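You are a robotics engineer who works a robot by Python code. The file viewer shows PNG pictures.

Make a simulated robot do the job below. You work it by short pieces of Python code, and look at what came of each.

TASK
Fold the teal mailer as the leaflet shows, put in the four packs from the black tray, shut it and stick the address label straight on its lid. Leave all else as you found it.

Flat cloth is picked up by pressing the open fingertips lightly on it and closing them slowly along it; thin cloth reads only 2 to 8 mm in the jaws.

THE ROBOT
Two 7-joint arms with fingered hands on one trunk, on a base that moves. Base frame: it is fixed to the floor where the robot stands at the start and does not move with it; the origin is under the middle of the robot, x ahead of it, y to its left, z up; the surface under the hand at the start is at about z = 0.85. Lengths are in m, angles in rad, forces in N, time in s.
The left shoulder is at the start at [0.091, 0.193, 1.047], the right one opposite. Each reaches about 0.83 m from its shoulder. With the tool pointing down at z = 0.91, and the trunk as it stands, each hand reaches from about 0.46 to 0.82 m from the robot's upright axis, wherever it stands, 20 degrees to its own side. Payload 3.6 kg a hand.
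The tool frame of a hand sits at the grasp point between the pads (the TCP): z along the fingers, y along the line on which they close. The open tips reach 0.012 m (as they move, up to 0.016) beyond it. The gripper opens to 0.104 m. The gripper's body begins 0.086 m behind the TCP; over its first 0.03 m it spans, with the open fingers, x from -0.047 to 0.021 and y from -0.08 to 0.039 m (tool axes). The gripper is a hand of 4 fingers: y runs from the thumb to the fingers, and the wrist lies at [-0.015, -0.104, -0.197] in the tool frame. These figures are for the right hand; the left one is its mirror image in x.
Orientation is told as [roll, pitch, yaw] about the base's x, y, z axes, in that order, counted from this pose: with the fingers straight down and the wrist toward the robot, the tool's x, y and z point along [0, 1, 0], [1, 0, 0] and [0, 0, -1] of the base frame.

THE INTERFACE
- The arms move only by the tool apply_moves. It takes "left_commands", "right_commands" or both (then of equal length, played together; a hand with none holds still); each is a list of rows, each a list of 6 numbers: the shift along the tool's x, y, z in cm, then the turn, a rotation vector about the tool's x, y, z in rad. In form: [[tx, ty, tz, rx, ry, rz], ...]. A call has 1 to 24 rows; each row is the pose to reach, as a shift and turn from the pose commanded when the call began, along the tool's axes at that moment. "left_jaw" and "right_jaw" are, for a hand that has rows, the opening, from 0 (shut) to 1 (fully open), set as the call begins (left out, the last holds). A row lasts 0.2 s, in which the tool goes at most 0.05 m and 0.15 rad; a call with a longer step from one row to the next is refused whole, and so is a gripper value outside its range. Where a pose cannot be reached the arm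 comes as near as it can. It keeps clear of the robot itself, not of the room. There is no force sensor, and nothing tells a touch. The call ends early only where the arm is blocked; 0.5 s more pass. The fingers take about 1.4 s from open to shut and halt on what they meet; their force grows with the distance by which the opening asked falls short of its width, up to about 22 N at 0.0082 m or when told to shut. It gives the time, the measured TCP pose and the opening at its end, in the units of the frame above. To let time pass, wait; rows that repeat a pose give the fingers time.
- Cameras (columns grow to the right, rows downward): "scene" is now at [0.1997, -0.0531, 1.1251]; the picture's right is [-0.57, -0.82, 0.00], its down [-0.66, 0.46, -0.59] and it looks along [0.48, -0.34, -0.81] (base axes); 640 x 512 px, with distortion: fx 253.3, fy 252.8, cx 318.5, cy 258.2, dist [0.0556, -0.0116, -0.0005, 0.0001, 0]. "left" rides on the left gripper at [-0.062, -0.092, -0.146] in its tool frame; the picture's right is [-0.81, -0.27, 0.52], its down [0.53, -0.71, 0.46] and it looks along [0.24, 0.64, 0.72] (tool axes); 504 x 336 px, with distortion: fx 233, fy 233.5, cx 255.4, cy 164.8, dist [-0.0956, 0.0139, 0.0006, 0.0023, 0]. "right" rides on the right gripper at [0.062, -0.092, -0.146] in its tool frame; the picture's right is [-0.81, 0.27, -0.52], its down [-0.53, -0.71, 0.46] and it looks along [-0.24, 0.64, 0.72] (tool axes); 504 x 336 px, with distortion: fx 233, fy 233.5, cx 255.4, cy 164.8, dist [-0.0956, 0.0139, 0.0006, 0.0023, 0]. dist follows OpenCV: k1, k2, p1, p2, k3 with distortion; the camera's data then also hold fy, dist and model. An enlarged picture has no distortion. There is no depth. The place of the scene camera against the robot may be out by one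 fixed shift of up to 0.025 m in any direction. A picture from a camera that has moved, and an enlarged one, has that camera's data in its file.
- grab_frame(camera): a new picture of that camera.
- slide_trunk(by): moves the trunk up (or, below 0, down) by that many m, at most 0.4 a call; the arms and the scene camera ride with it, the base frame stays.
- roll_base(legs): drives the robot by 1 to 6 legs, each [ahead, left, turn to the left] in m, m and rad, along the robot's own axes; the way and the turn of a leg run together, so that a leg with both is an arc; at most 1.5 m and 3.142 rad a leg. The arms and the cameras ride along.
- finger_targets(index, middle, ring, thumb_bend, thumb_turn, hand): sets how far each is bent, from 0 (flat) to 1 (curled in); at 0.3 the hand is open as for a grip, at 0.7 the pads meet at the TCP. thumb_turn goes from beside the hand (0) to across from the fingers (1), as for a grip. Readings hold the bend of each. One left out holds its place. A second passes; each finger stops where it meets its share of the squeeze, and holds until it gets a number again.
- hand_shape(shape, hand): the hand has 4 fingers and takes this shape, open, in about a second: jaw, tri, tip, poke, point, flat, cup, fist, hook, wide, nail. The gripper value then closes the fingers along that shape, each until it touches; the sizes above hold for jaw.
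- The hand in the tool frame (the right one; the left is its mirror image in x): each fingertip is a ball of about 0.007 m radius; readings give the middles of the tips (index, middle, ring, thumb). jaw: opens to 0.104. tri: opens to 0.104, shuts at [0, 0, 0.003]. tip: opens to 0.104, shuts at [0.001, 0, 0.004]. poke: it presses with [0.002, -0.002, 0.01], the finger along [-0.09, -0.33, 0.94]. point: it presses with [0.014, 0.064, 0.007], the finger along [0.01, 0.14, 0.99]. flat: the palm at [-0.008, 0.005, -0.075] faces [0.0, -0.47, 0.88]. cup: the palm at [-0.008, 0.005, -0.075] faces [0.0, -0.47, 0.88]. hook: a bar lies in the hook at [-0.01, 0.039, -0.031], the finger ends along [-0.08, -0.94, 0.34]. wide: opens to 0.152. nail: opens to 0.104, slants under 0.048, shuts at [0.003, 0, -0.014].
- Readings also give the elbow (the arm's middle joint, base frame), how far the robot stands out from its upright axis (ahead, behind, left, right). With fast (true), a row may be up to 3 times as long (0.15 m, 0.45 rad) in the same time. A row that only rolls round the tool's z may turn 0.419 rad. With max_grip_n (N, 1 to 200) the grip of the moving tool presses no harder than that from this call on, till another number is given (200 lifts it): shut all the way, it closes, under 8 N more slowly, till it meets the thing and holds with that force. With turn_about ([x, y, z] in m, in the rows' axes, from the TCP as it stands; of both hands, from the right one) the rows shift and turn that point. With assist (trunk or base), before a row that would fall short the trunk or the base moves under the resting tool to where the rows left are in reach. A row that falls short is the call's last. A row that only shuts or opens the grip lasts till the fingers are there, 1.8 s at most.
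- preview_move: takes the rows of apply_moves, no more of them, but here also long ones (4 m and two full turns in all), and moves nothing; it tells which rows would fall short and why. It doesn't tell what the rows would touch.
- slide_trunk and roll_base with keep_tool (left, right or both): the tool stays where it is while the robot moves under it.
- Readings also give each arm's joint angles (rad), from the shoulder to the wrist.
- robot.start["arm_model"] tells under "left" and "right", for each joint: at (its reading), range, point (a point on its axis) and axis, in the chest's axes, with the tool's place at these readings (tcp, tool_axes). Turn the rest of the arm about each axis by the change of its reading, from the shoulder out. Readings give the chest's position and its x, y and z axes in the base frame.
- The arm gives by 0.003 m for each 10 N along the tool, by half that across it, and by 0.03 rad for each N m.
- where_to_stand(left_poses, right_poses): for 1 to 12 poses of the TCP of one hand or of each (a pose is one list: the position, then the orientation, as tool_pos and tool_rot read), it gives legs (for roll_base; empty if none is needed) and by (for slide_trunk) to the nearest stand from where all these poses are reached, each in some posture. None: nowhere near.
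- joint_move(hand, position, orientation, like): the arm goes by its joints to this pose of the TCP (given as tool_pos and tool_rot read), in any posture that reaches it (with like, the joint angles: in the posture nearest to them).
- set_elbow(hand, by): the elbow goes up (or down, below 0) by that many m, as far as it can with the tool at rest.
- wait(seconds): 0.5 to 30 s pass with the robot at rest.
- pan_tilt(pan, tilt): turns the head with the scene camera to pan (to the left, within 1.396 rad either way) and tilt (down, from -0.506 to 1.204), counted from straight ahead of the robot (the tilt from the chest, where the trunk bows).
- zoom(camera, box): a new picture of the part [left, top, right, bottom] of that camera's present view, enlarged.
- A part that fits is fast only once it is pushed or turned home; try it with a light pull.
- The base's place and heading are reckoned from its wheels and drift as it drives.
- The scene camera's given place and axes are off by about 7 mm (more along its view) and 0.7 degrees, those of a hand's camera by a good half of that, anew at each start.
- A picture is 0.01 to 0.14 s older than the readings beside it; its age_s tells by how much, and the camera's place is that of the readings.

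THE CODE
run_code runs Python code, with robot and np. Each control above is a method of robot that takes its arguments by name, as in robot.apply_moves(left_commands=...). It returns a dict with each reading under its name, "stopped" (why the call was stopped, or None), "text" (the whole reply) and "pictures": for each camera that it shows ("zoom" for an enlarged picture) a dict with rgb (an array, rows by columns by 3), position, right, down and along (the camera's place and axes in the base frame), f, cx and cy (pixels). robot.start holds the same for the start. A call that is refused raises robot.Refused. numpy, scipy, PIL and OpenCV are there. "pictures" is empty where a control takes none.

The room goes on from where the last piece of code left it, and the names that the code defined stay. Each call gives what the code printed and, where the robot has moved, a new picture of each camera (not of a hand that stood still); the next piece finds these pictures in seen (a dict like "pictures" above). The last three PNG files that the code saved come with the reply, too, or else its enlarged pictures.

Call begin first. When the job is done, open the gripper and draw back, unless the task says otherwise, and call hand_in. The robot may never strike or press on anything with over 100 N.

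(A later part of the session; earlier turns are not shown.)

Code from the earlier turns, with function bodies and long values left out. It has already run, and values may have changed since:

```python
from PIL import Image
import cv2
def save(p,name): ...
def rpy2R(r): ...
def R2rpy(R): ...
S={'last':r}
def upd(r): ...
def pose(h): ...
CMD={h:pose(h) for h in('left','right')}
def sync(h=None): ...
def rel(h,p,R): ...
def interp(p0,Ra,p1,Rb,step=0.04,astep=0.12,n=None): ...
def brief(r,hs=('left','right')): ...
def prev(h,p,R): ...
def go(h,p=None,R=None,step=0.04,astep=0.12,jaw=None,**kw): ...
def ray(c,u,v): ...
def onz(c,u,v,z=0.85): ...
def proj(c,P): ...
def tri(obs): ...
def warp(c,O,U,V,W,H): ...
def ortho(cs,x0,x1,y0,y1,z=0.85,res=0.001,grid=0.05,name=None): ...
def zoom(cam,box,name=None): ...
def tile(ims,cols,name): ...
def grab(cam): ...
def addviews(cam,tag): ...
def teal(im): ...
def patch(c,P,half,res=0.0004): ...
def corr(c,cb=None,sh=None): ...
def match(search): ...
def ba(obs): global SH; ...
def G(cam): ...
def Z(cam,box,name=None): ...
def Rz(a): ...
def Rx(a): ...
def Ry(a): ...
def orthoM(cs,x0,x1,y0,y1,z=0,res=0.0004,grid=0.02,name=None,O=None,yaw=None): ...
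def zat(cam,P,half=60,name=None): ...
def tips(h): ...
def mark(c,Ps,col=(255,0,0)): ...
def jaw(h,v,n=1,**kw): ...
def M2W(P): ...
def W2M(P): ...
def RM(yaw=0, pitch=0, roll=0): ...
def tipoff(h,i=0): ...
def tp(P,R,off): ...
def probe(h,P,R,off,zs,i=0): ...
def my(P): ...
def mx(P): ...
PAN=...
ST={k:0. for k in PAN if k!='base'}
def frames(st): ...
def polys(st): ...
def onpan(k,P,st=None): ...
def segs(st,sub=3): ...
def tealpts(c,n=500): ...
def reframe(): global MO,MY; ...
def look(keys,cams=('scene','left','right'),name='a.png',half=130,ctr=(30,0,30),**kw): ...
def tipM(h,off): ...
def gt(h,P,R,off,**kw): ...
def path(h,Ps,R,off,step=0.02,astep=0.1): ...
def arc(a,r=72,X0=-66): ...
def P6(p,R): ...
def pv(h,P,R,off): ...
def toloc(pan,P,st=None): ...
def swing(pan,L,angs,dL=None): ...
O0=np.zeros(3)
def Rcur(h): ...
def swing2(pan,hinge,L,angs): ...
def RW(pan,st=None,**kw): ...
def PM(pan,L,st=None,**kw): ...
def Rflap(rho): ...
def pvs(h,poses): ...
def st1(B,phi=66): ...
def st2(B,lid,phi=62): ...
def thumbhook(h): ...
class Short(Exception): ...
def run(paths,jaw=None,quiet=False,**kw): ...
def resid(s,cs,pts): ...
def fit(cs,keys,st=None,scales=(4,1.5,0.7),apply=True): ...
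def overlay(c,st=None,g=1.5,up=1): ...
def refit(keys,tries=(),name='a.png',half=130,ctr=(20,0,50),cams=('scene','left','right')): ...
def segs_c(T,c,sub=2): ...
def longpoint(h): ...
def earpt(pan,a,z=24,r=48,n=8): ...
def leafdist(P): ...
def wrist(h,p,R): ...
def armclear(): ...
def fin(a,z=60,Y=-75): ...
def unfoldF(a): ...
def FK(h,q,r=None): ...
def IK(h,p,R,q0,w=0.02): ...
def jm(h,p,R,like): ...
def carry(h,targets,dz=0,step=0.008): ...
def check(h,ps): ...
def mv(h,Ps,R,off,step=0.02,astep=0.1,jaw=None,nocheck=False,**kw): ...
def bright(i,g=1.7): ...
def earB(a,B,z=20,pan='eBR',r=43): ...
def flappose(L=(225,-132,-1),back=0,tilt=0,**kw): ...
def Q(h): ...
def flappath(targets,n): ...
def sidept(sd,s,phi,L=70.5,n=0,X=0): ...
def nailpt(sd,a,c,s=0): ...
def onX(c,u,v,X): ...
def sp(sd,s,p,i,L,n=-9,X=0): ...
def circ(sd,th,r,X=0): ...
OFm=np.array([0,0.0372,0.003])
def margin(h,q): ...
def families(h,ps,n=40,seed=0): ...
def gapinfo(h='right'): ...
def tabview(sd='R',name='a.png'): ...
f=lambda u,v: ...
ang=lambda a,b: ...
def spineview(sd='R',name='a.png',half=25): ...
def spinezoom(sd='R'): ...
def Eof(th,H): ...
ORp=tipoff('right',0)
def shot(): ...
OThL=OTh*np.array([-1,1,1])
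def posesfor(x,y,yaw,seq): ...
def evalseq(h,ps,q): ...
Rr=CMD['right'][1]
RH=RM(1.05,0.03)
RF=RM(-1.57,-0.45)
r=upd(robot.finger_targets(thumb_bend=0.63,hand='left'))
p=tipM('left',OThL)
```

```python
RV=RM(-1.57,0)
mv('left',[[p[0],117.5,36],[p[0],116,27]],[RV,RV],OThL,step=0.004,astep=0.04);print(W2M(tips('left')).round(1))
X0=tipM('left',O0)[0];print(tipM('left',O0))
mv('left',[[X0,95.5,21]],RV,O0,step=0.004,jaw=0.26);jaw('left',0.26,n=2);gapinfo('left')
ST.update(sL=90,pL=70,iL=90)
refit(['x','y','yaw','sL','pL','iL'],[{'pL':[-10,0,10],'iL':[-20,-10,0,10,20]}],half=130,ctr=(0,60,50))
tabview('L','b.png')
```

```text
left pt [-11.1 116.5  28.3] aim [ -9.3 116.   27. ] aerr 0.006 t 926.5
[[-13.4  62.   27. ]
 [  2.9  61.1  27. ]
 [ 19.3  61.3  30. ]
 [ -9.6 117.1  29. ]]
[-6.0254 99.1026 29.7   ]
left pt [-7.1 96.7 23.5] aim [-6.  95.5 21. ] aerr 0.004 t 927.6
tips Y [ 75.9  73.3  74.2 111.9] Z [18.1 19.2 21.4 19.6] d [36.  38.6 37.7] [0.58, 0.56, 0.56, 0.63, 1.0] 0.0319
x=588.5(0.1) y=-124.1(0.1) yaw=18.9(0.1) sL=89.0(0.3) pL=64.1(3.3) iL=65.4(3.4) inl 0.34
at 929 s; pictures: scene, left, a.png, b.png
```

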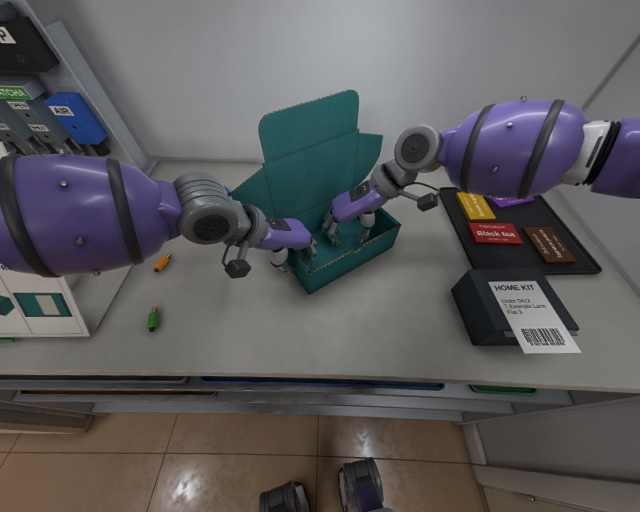

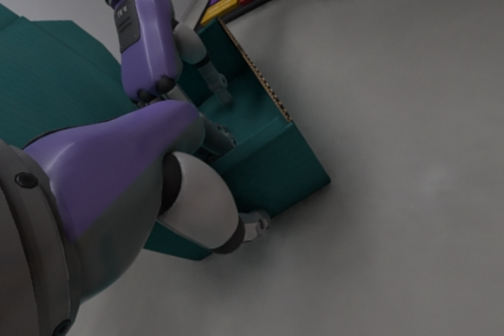

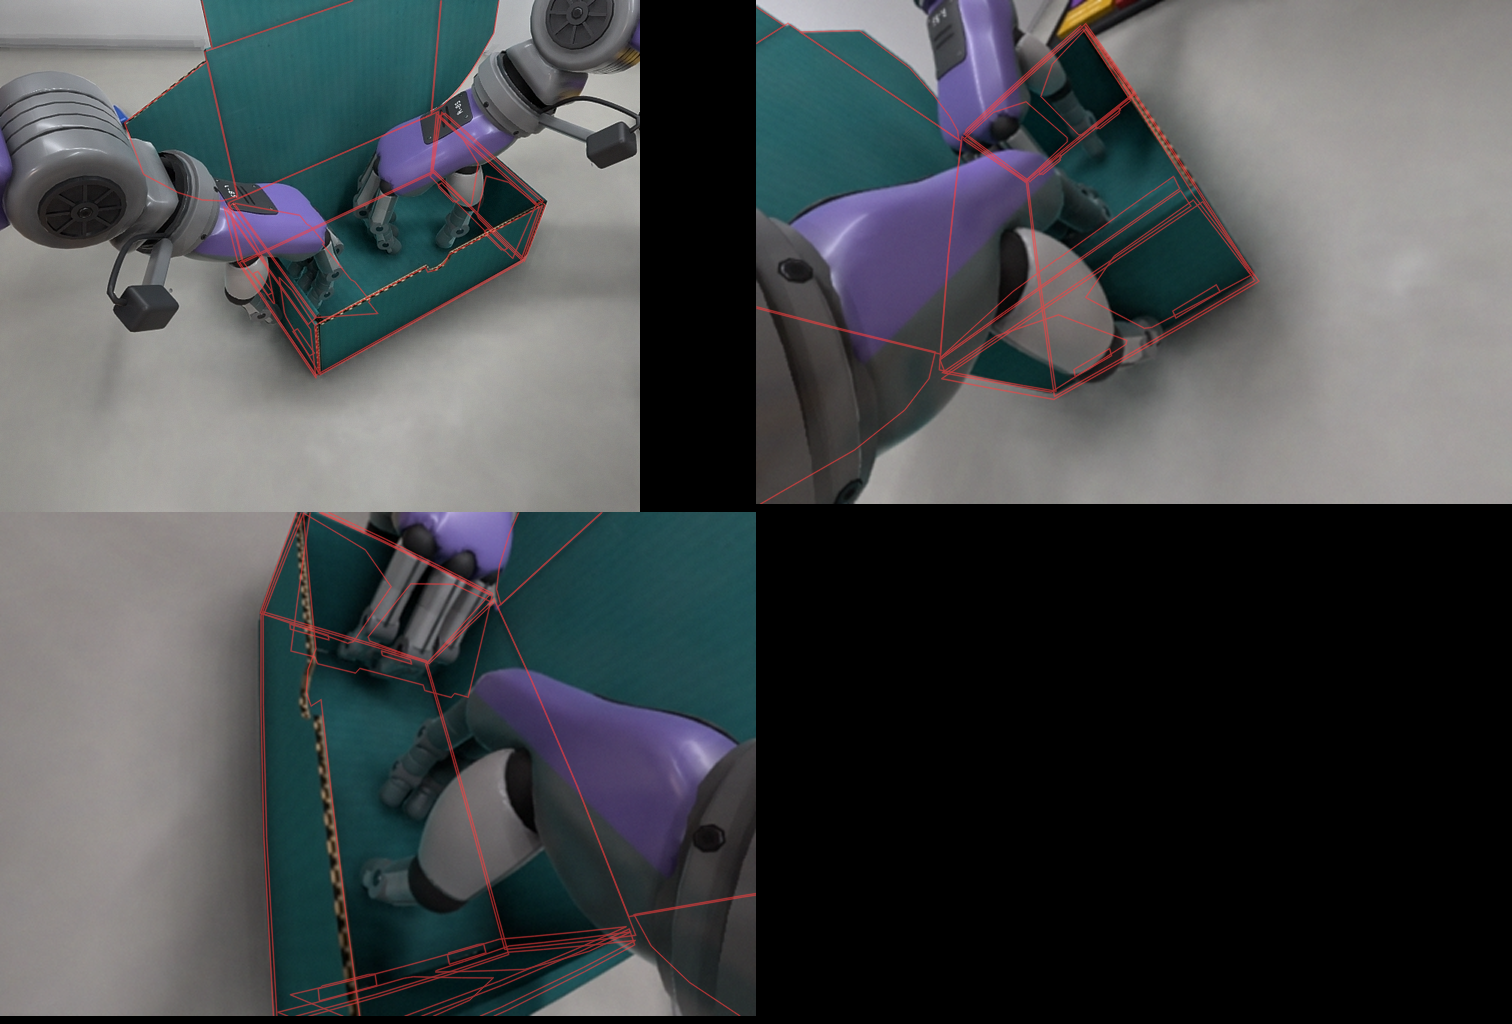

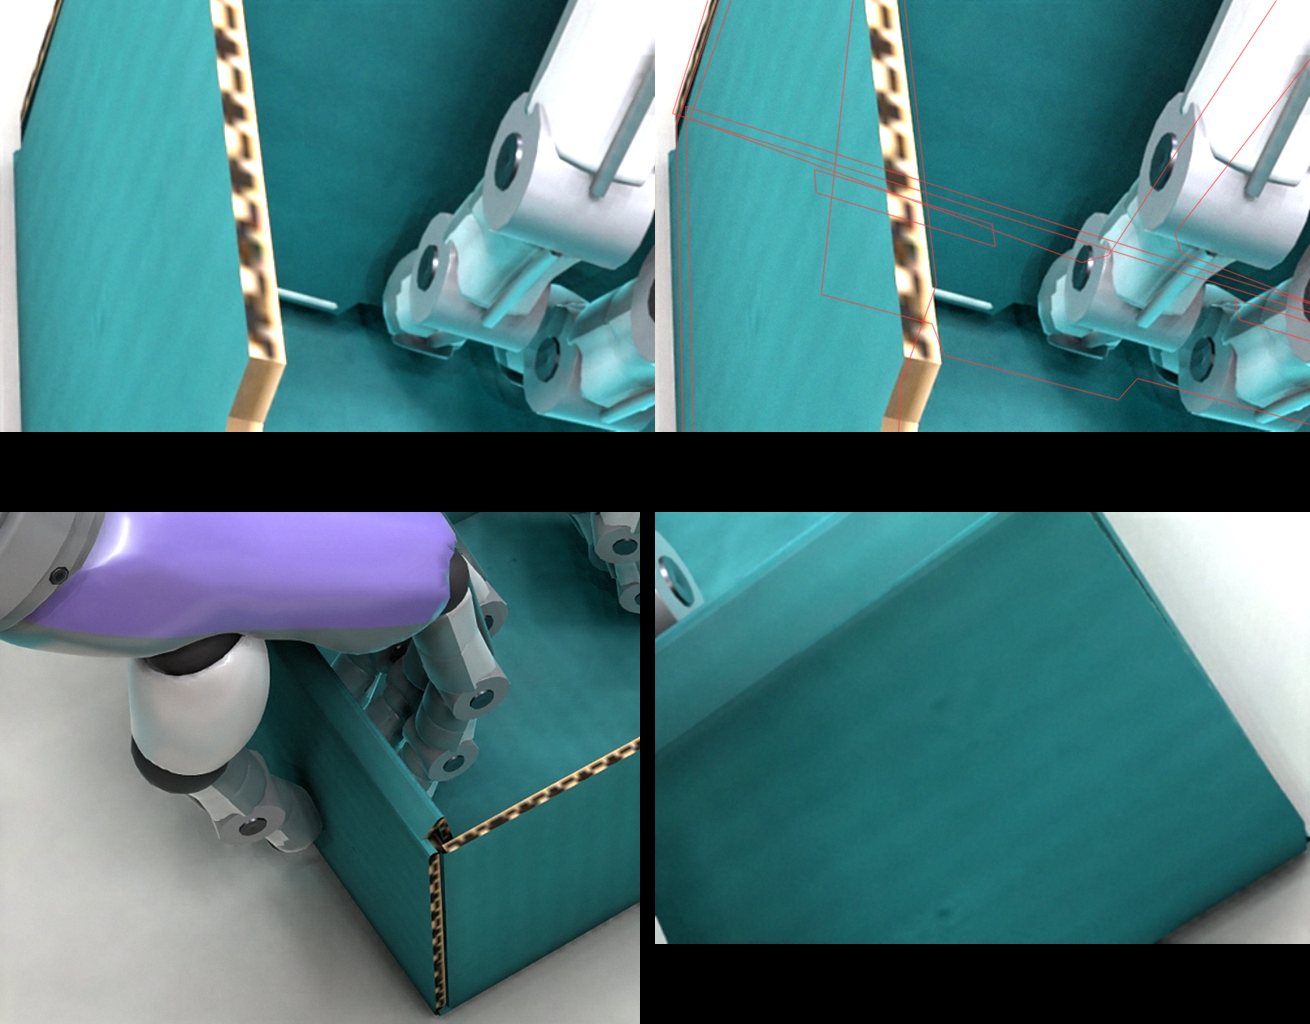

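```python
ST.update(sL=90,pL=65,iL=100)
refit(['x','y','yaw'],name=None,half=130,ctr=(0,60,50));reframe();RV=RM(-1.57,0.03)
print(tipM('left',O0));gapinfo('left')
mv('left',[[-5,100,19.5]],RV,O0,step=0.002,jaw=0.19);jaw('left',0.19,n=2);gapinfo('left')
mv('left',[[-5,104,19]],RV,O0,step=0.002,jaw=0.1);jaw('left',0.1,n=3);gapinfo('left')
ST.update(sL=90,pL=68,iL=112)
refit(['x','y','yaw','sL'],name=None,half=130,ctr=(0,60,50))
tabview('L','b.png')
```

```text
x=589.1(0.1) y=-125.5(0.1) yaw=19.1(0.1) inl 0.34
[ -7.2928 100.3032  21.    ]
tips Y [ 80.7  78.   78.8 116.7] Z [18.1 19.2 21.4 19.6] d [36.  38.7 37.8] [0.58, 0.56, 0.56, 0.63, 1.0] 0.0319
left pt [ -4.6 103.4  20.1] aim [ -5.  100.   19.5] aerr 0.007 t 929.8
tips Y [ 80.9  79.2  81.3 110.9] Z [17.4 17.2 21.3 18.2] d [30.  31.7 29.6] [0.59, 0.58, 0.6, 0.63, 1.0] 0.0234
left pt [ -7.  105.8  18. ] aim [ -5 104  19] aerr 0.007 t 931.8
tips Y [ 88.1  86.8  86.4 108.1] Z [14.3 16.  18.2 18. ] d [20.  21.3 21.7] [0.63, 0.62, 0.62, 0.76, 1.0] 0.0189
x=591.3(0.1) y=-128.4(0.1) yaw=19.0(0.1) sL=93.1(0.3) inl 0.37
at 933 s; pictures: scene, left, b.png
```

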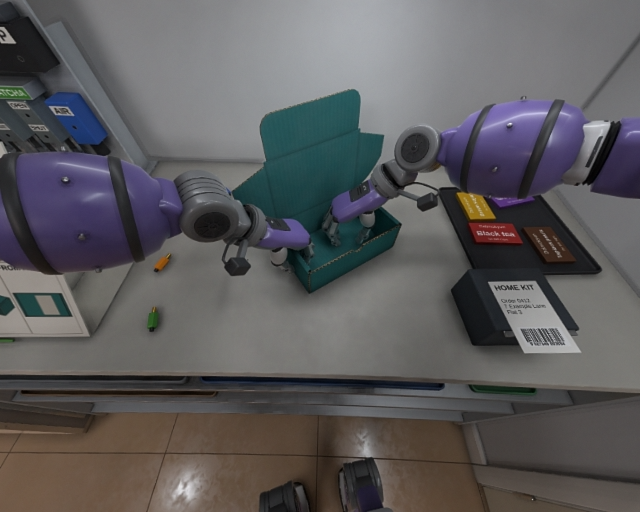

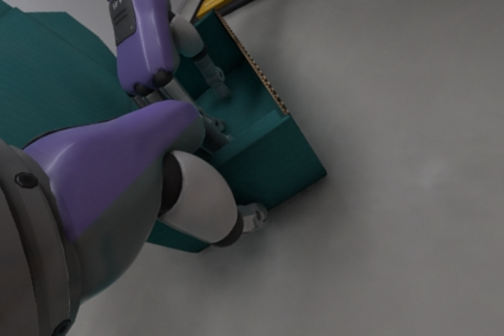

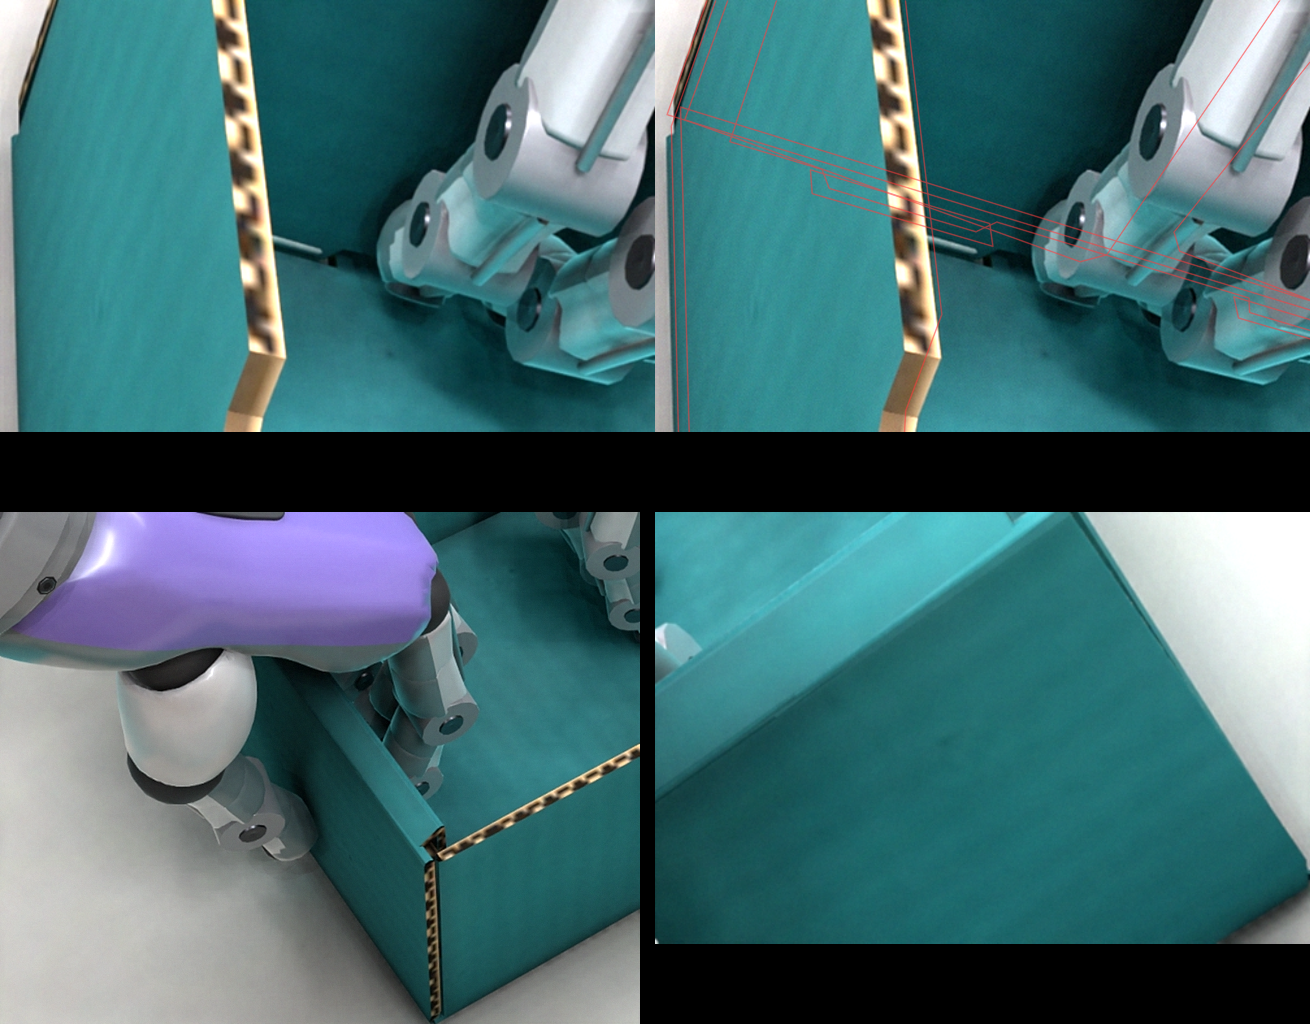

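```python
pr=tipM('right',O0);Rr=CMD['right'][1]
mv('right',[[pr[0],pr[1]-2,30],[pr[0]-5,pr[1]-5,110]],Rr,O0,step=0.012)
gapinfo('left')
mv('right',[[-70,-60,135]],RM(0.8,0.05),O0,step=0.025)
upd(robot.hand_shape(shape='point',hand='right'));r=upd(robot.wait(seconds=1.0));print(r['right_fingertips'],r['right_bend'])
refit(['x','y','yaw','sL','F','B','lid'],half=130,ctr=(0,40,50));reframe()
gapinfo('left');print(tipM('left',O0))
c3,im=spinezoom('L');Image.fromarray(im).save('b.png')
```

```text
right pt [-11.6 -37.  112.7] aim [-10.1 -39.  110. ] aerr 0.005 t 935.4
tips Y [ 84.7  85.9  86.8 106.3] Z [16.4 17.7 19.6 17.8] d [21.5 20.3 19.5] [0.62, 0.63, 0.63, 0.74, 1.0] 0.013
right pt [-72.3 -60.  136.1] aim [-70 -60 135] aerr 0.003 t 936.5
[[0.0144, 0.0634, 0.0003], [-0.0103, -0.0072, -0.0576], [-0.0251, -0.0101, -0.0626], [0.0181, 0.0309, -0.0268]] [0.28, 1.0, 1.0, 0.98, 0.87]
x=596.1(0.1) y=-131.4(0.1) yaw=21.0(0.1) sL=94.1(0.3) F=91.9(0.1) B=86.5(0.3) lid=-0.1(0.5) inl 0.50
tips Y [ 93.   92.7  90.3 115.3] Z [13.8 15.2 18.3 16.1] d [22.2 22.6 25. ] [0.61, 0.61, 0.6, 0.74, 1.0] 0.0119
[ -5.8849 112.103   19.    ]
at 939 s; pictures: scene, right, left, a.png, b.png
```

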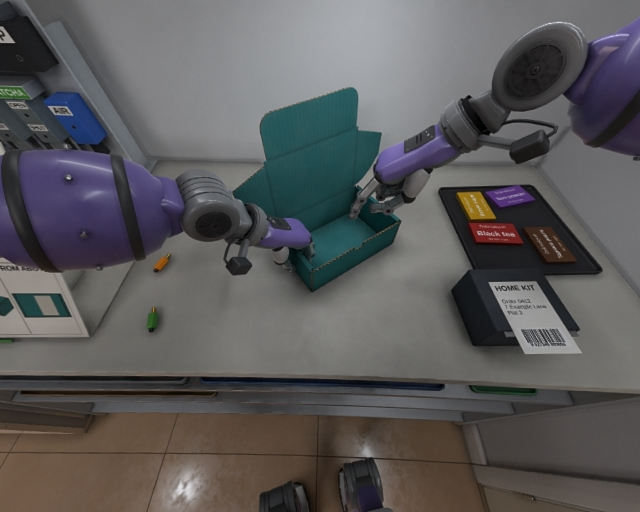

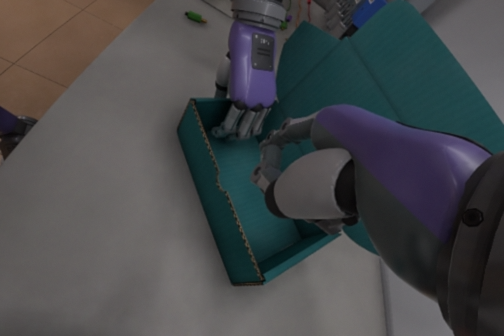

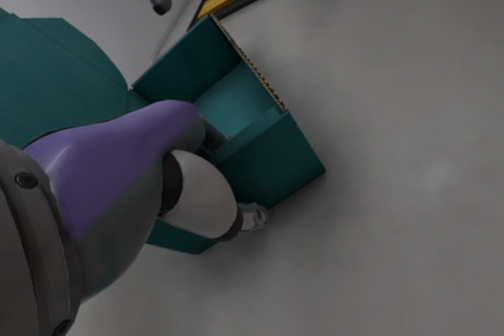

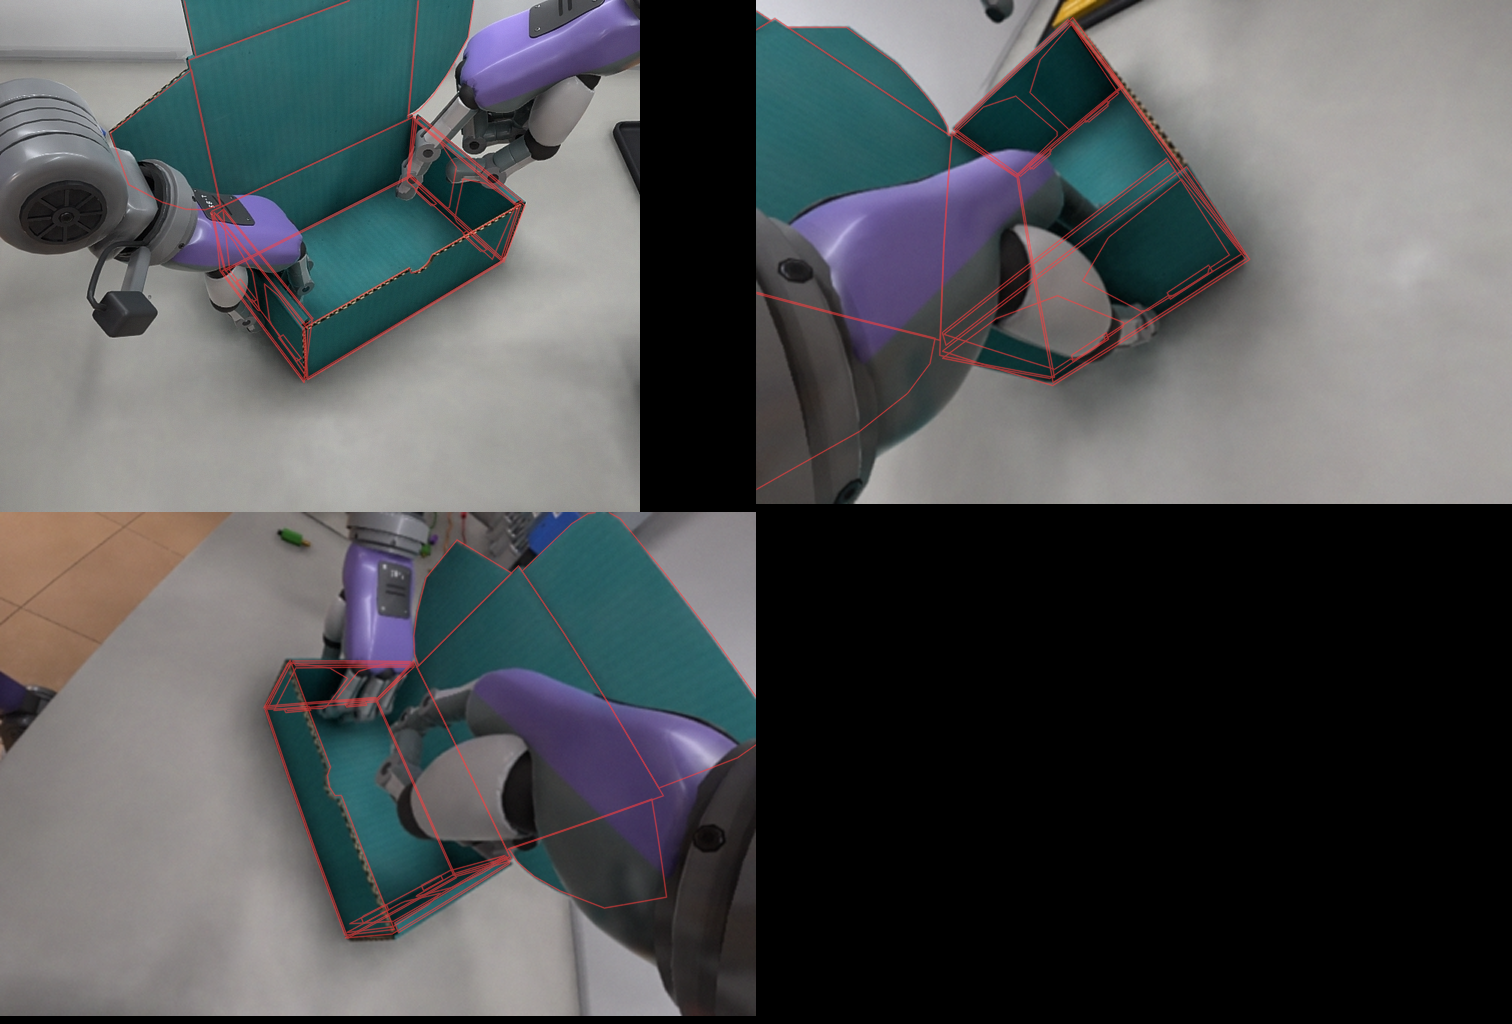

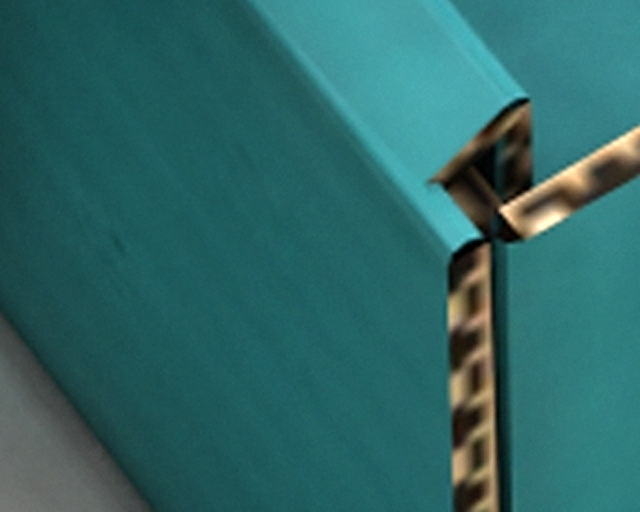

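```python
for yw in [0.1,0.25,0.4,0.55]:
  for pt in [0.05,0.15]:
    s=[([-62,60,120],0.6,.05,ORp),([-56,101,100],yw,pt,ORp),([-56,101,64],yw,pt,ORp)]
    ps=path('right',[[-56,101,100],[-56,101,64]],RM(yw,pt),ORp,0.03,0.12)
    print(yw,pt,evalseq('right',posesfor(ST['x'],ST['y'],ST['yaw'],s),Q('right')),pvs('right',ps)[:150])
print(onX(c3,160+528/2,128+98/2,-63.5),onX(c3,160+432/2,128+183/2,-63.5),onX(c3,160+450/2,128+258/2,-66))
```

```text
0.1 0.05 margin 0.01 err 0.021 leaf 0.512 wd 0.24-0.31 right hand would fall short: row 6 (row 6: joint 4 at its end (1 is at the shoulder); short by 0.008 m and 0.035 rad; another posture of the arm reach
0.1 0.15 margin 0.05 err 0.001 leaf 0.497 wd 0.26-0.31 every row is in reach
0.25 0.05 margin 0.04 err 0.001 leaf 0.521 wd 0.26-0.31 every row is in reach
0.25 0.15 margin 0.10 err 0.001 leaf 0.504 wd 0.27-0.31 every row is in reach
0.4 0.05 margin 0.10 err 0.001 leaf 0.527 wd 0.27-0.31 every row is in reach
0.4 0.15 margin 0.15 err 0.001 leaf 0.509 wd 0.29-0.31 every row is in reach
0.55 0.05 margin 0.18 err 0.001 leaf 0.531 wd 0.29-0.31 every row is in reach
0.55 0.15 margin 0.22 err 0.001 leaf 0.512 wd 0.30-0.31 every row is in reach
[-63.5    100.3531  77.3679] [-63.5    106.4421  74.522 ] [-66.     107.0603  71.0311]
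at 939 s; pictures: scene
```

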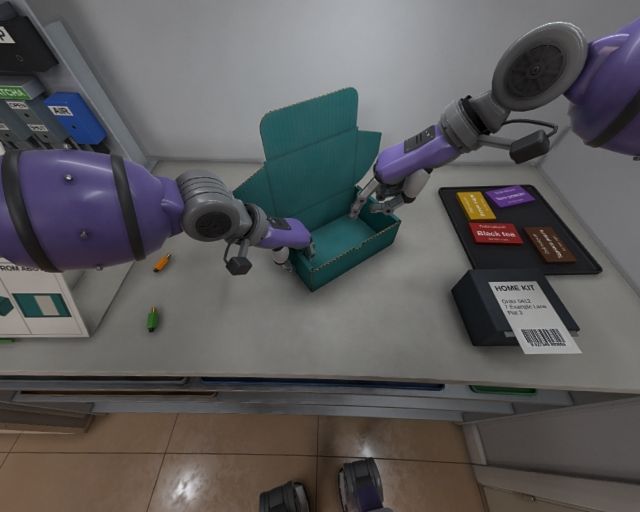

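```python
RRp=RM(0.3,0.1)
mv('right',[[-60,60,120],[-56,100,105],[-56,100,93]],[RM(0.6,0.08),RRp,RRp],ORp,step=0.02,astep=0.08)
print(W2M(tips('right'))[0].round(1))
ims=[]
def shot():
    c=zat('left',M2W([-56,104,72]),24);ims.append(cv2.resize(bright(c,2.5),None,fx=1.3,fy=1.3));return c
shot()
for z in [82,76]:
    mv('right',[[-56,100,z]],RRp,ORp,step=0.005);print(W2M(tips('right'))[0].round(1),S['last']['right_bend']);gapinfo('left');shot()
tile(ims,2,'a.png')
```

```text
right pt [-56.4 101.   92.9] aim [-56 100  93] aerr 0.003 t 941.5
[-55.9 101.7  91.4]
right pt [-56.2 100.7  86.4] aim [-56 100  82] aerr 0.006 t 942.5
[-56.4 100.4  85.6] [0.29, 1.0, 1.0, 0.98, 0.87]
tips Y [ 92.7  91.7  90.2 115.5] Z [14.5 14.  18.3 15.9] d [22.8 23.8 25.3] [0.6, 0.61, 0.6, 0.73, 1.0] 0.0104
right pt [-55.4 100.8  84.3] aim [-56 100  76] aerr 0.027 t 943.4
[-55.3 100.7  82.8] [0.29, 1.0, 1.0, 0.98, 0.87]
tips Y [ 92.4  91.4  89.3 116.7] Z [14.6 14.1 18.5 15.7] d [24.3 25.3 27.4] [0.6, 0.61, 0.59, 0.72, 1.0] 0.0108
at 943 s; pictures: scene, right, a.png
```

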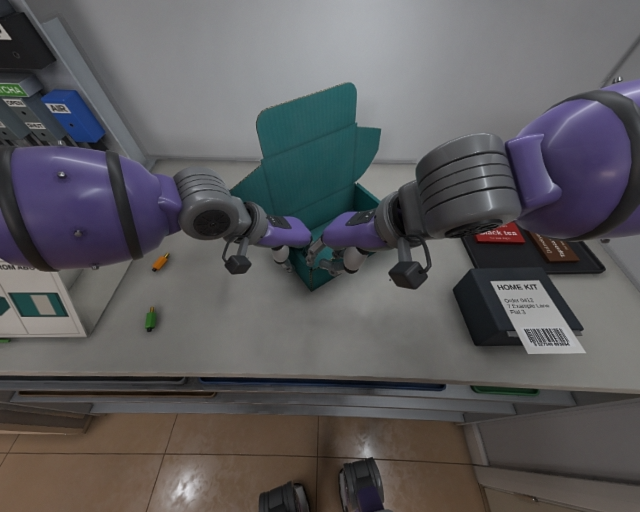

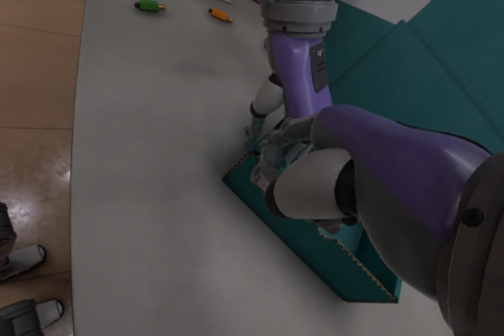

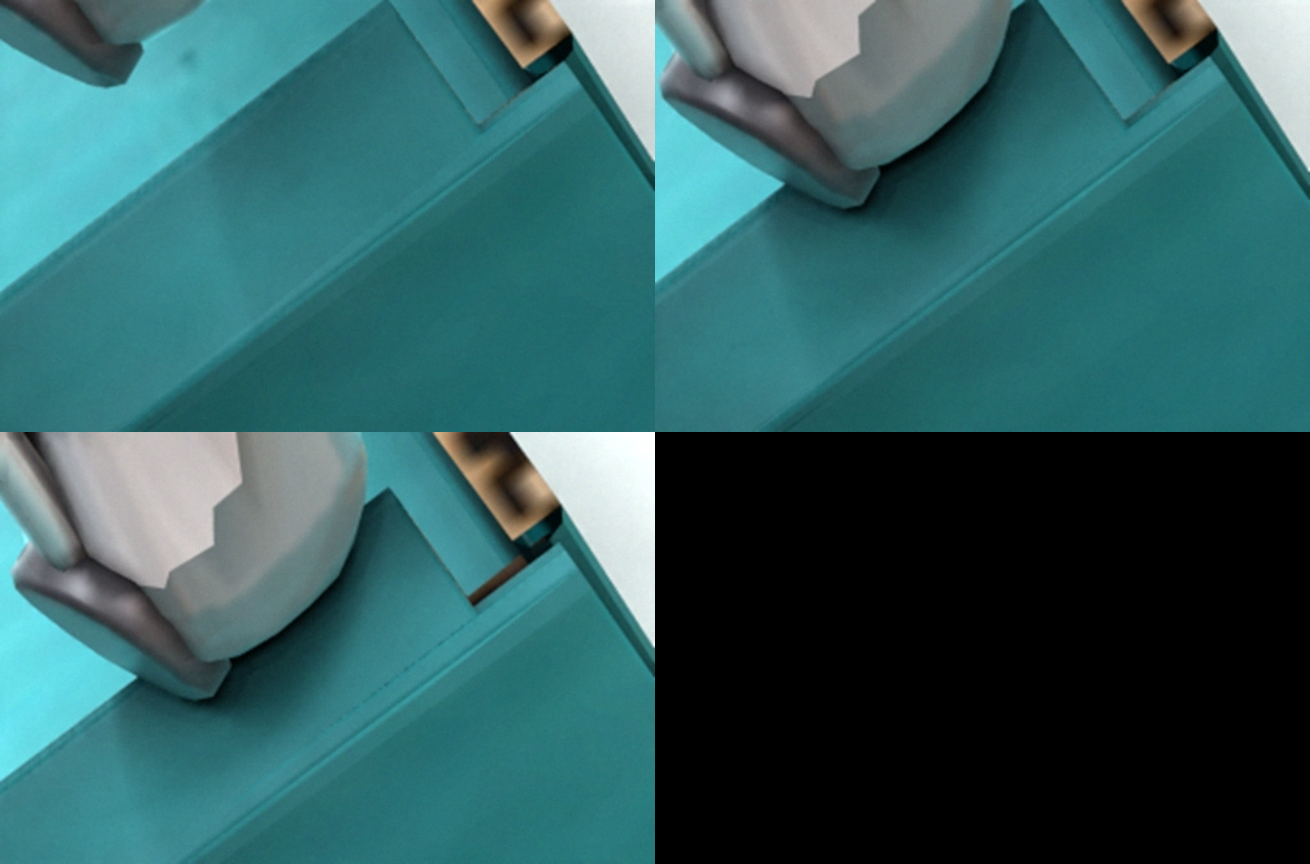

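```python
ims=[]
mv('right',[[-56,100,83]],RRp,ORp,step=0.005);print(W2M(tips('right'))[0].round(1));gapinfo('left');shot()
jaw('left',0.05,n=3);gapinfo('left');shot()
c=zat('scene',M2W([-40,100,30]),30);ims.append(bright(c,2.5))
c=zat('right',M2W([-35,99,2]),50);ims.append(cv2.resize(bright(c,3),None,fx=1.3,fy=1.3))
tile(ims,2,'a.png')
```

```text
right pt [-56.9  99.3  83.9] aim [-56 100  83] aerr 0.004 t 944.3
[-56.4  98.5  82.4]
tips Y [ 93.1  92.1  90.  117.3] Z [14.4 13.9 18.3 15.5] d [24.3 25.3 27.4] [0.6, 0.61, 0.59, 0.72, 1.0] 0.0108
tips Y [ 95.6  93.8  92.9 113.7] Z [14.8 15.3 18.8 16.4] d [18.1 19.9 20.8] [0.62, 0.62, 0.62, 0.71, 1.0] 0.0108
at 946 s; pictures: scene, right, a.png
```

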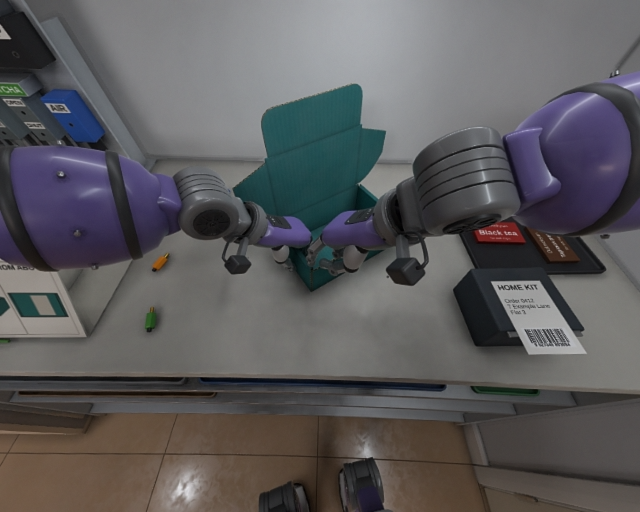

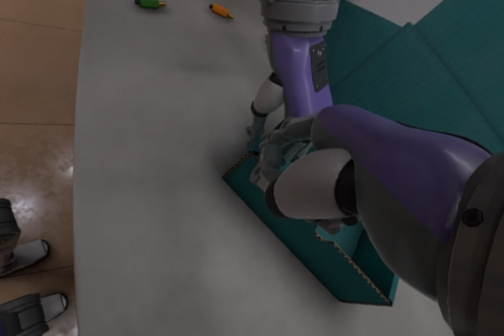

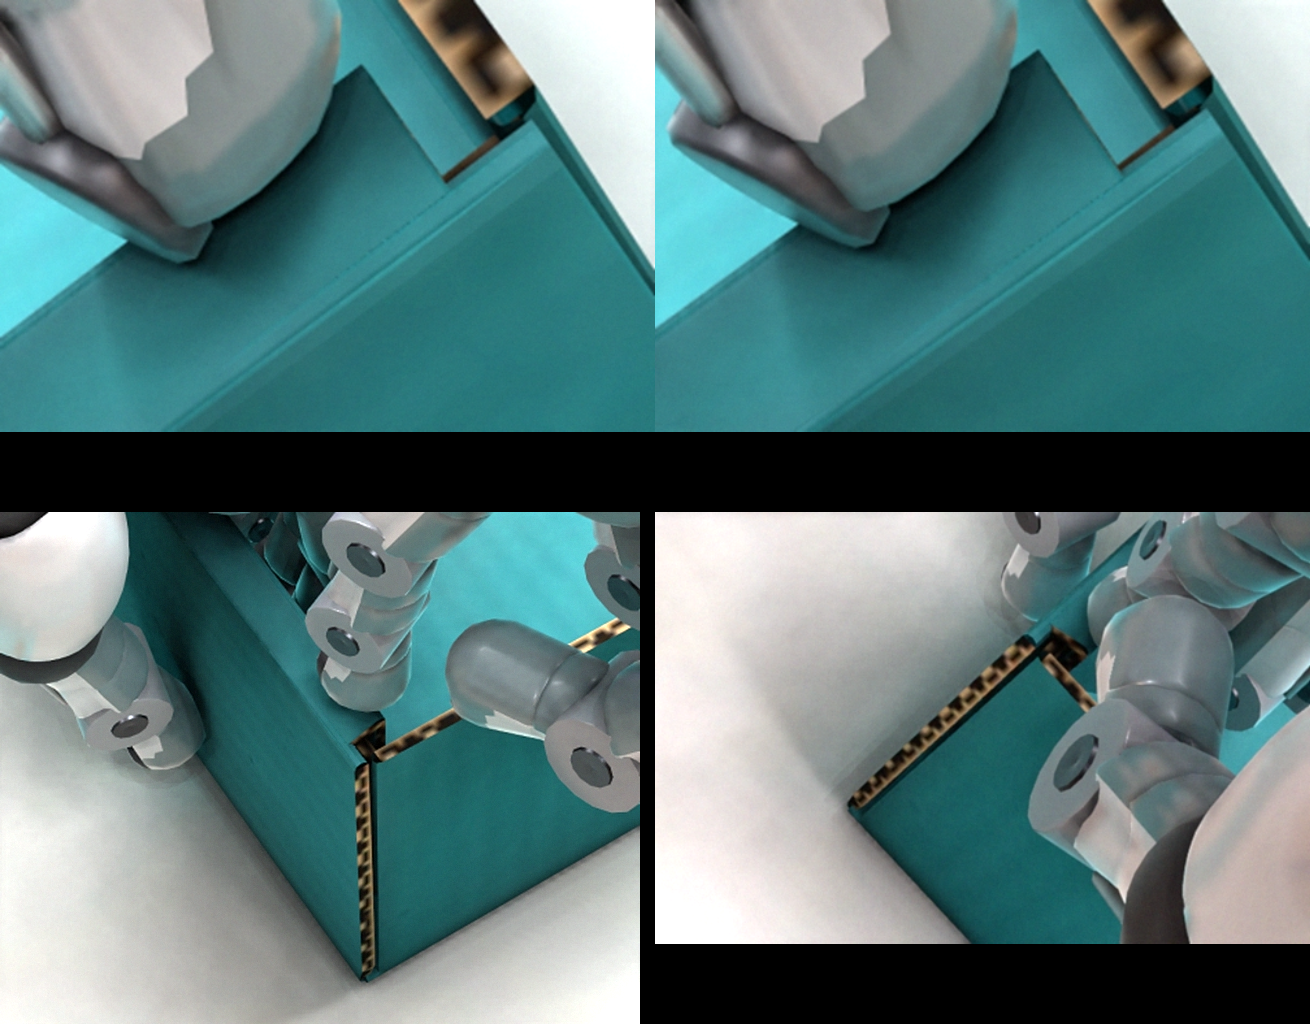

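```python
ims=[]
for z in [74,67]:
    mv('right',[[-56,100.5,z]],RRp,ORp,step=0.005);print(W2M(tips('right'))[0].round(1));gapinfo('left');shot()
jaw('left',0.1,n=3);print(W2M(tips('right'))[0].round(1));gapinfo('left');shot()
mv('right',[[-56,100.5,63]],RRp,ORp,step=0.004);print(W2M(tips('right'))[0].round(1));gapinfo('left');shot()
c3,im=spinezoom('L');ims.append(im)
tile(ims,2,'a.png')
```

```text
right pt [-56.3 102.6  84.3] aim [-56.  100.5  74. ] aerr 0.038 t 947.2
[-56.9 104.   83.5]
tips Y [ 96.7  94.9  93.7 115.2] Z [14.9 15.4 19.2 16.3] d [18.5 20.3 21.5] [0.62, 0.62, 0.62, 0.71, 1.0] 0.0107
right pt [-56.7 104.8  82.6] aim [-56.  100.5  67. ] aerr 0.060 t 947.9
[-56.7 105.9  81.8]
tips Y [ 97.3  95.5  94.2 115.8] Z [14.6 15.1 19.  16. ] d [18.5 20.3 21.5] [0.62, 0.62, 0.62, 0.71, 1.0] 0.0107
[-54.6 102.6  80.5]
tips Y [ 94.7  92.8  94.8 115. ] Z [16.6 15.3 19.8 18.7] d [20.3 22.2 20.2] [0.62, 0.61, 0.64, 0.72, 1.0] 0.0111
right pt [-55.4 105.2  80.1] aim [-56.  100.5  63. ] aerr 0.071 t 950.7
[-54.1 107.2  79.6]
tips Y [ 95.5  95.3  96.1 117. ] Z [15.9 15.  19.  16.1] d [21.5 21.7 20.8] [0.62, 0.62, 0.65, 0.71, 1.0] 0.0093
at 951 s; pictures: scene, right, a.png
```

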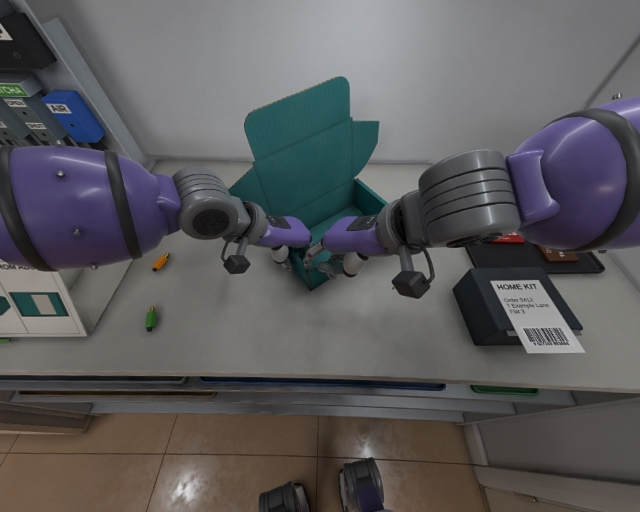

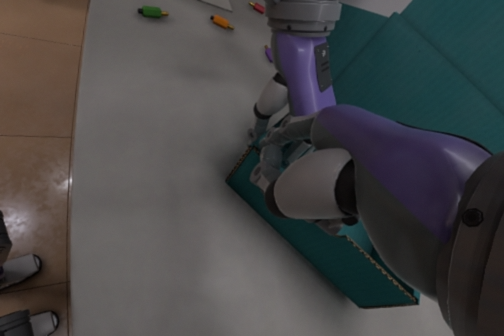

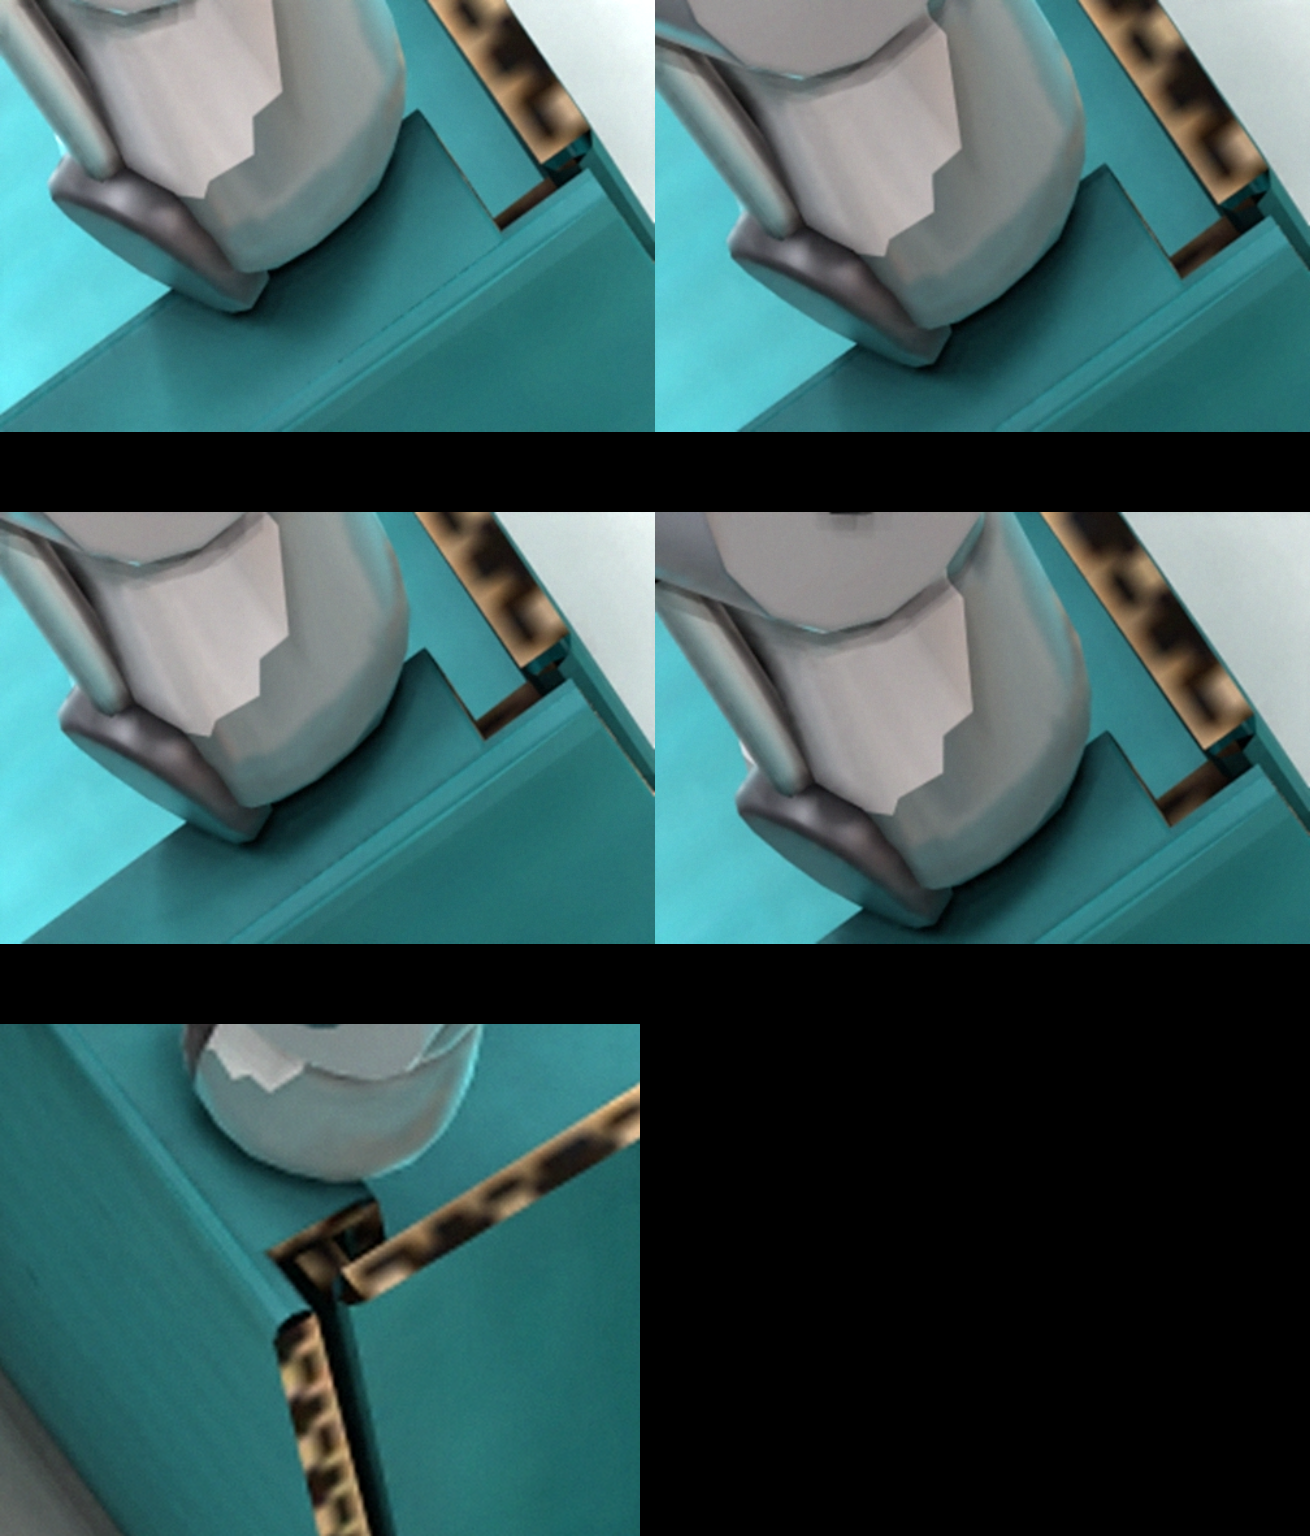

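```python
ims=[]
mv('right',[[-56,97.5,68]],RRp,ORp,step=0.002);print(W2M(tips('right'))[0].round(1));gapinfo('left');shot()
ims.append(bright(zat('scene',M2W([0,0,60]),130),1.5))
jaw('left',0.17,n=3);print(W2M(tips('right'))[0].round(1));gapinfo('left')
mv('right',[[-56,100,80],[-56,100,98]],RRp,ORp,step=0.005);gapinfo('left');shot()
mv('right',[[-62,40,125],[-50,-10,130]],[RM(0.6,0.08),RM(1.0,0.03)],ORp,step=0.025,astep=0.08)
tile(ims,2,'a.png')
tabview('L','b.png')
```

```text
right pt [-54.7 101.4  80.6] aim [-56.   97.5  68. ] aerr 0.057 t 951.8
[-54.2 101.1  79.4]
tips Y [ 94.3  95.8  97.7 115. ] Z [16.5 16.1 19.6 16. ] d [20.7 19.2 17.3] [0.63, 0.63, 0.65, 0.7, 1.0] 0.0103
[-54.2 100.8  80. ]
tips Y [ 96.8  93.6  97.  117. ] Z [12.7 14.9 18.8 17.3] d [20.1 23.3 20. ] [0.62, 0.61, 0.65, 0.73, 1.0] 0.0137
right pt [-56.6 100.1  98.7] aim [-56 100  98] aerr 0.004 t 955.0
tips Y [ 98.6  97.7  97.  118.2] Z [16.7 16.1 20.4 17.9] d [19.6 20.6 21.3] [0.65, 0.65, 0.65, 0.72, 1.0] 0.0115
right pt [-49.2  -8.6 130.7] aim [-50 -10 130] aerr 0.004 t 957.8
at 959 s; pictures: scene, right, a.png, b.png
```

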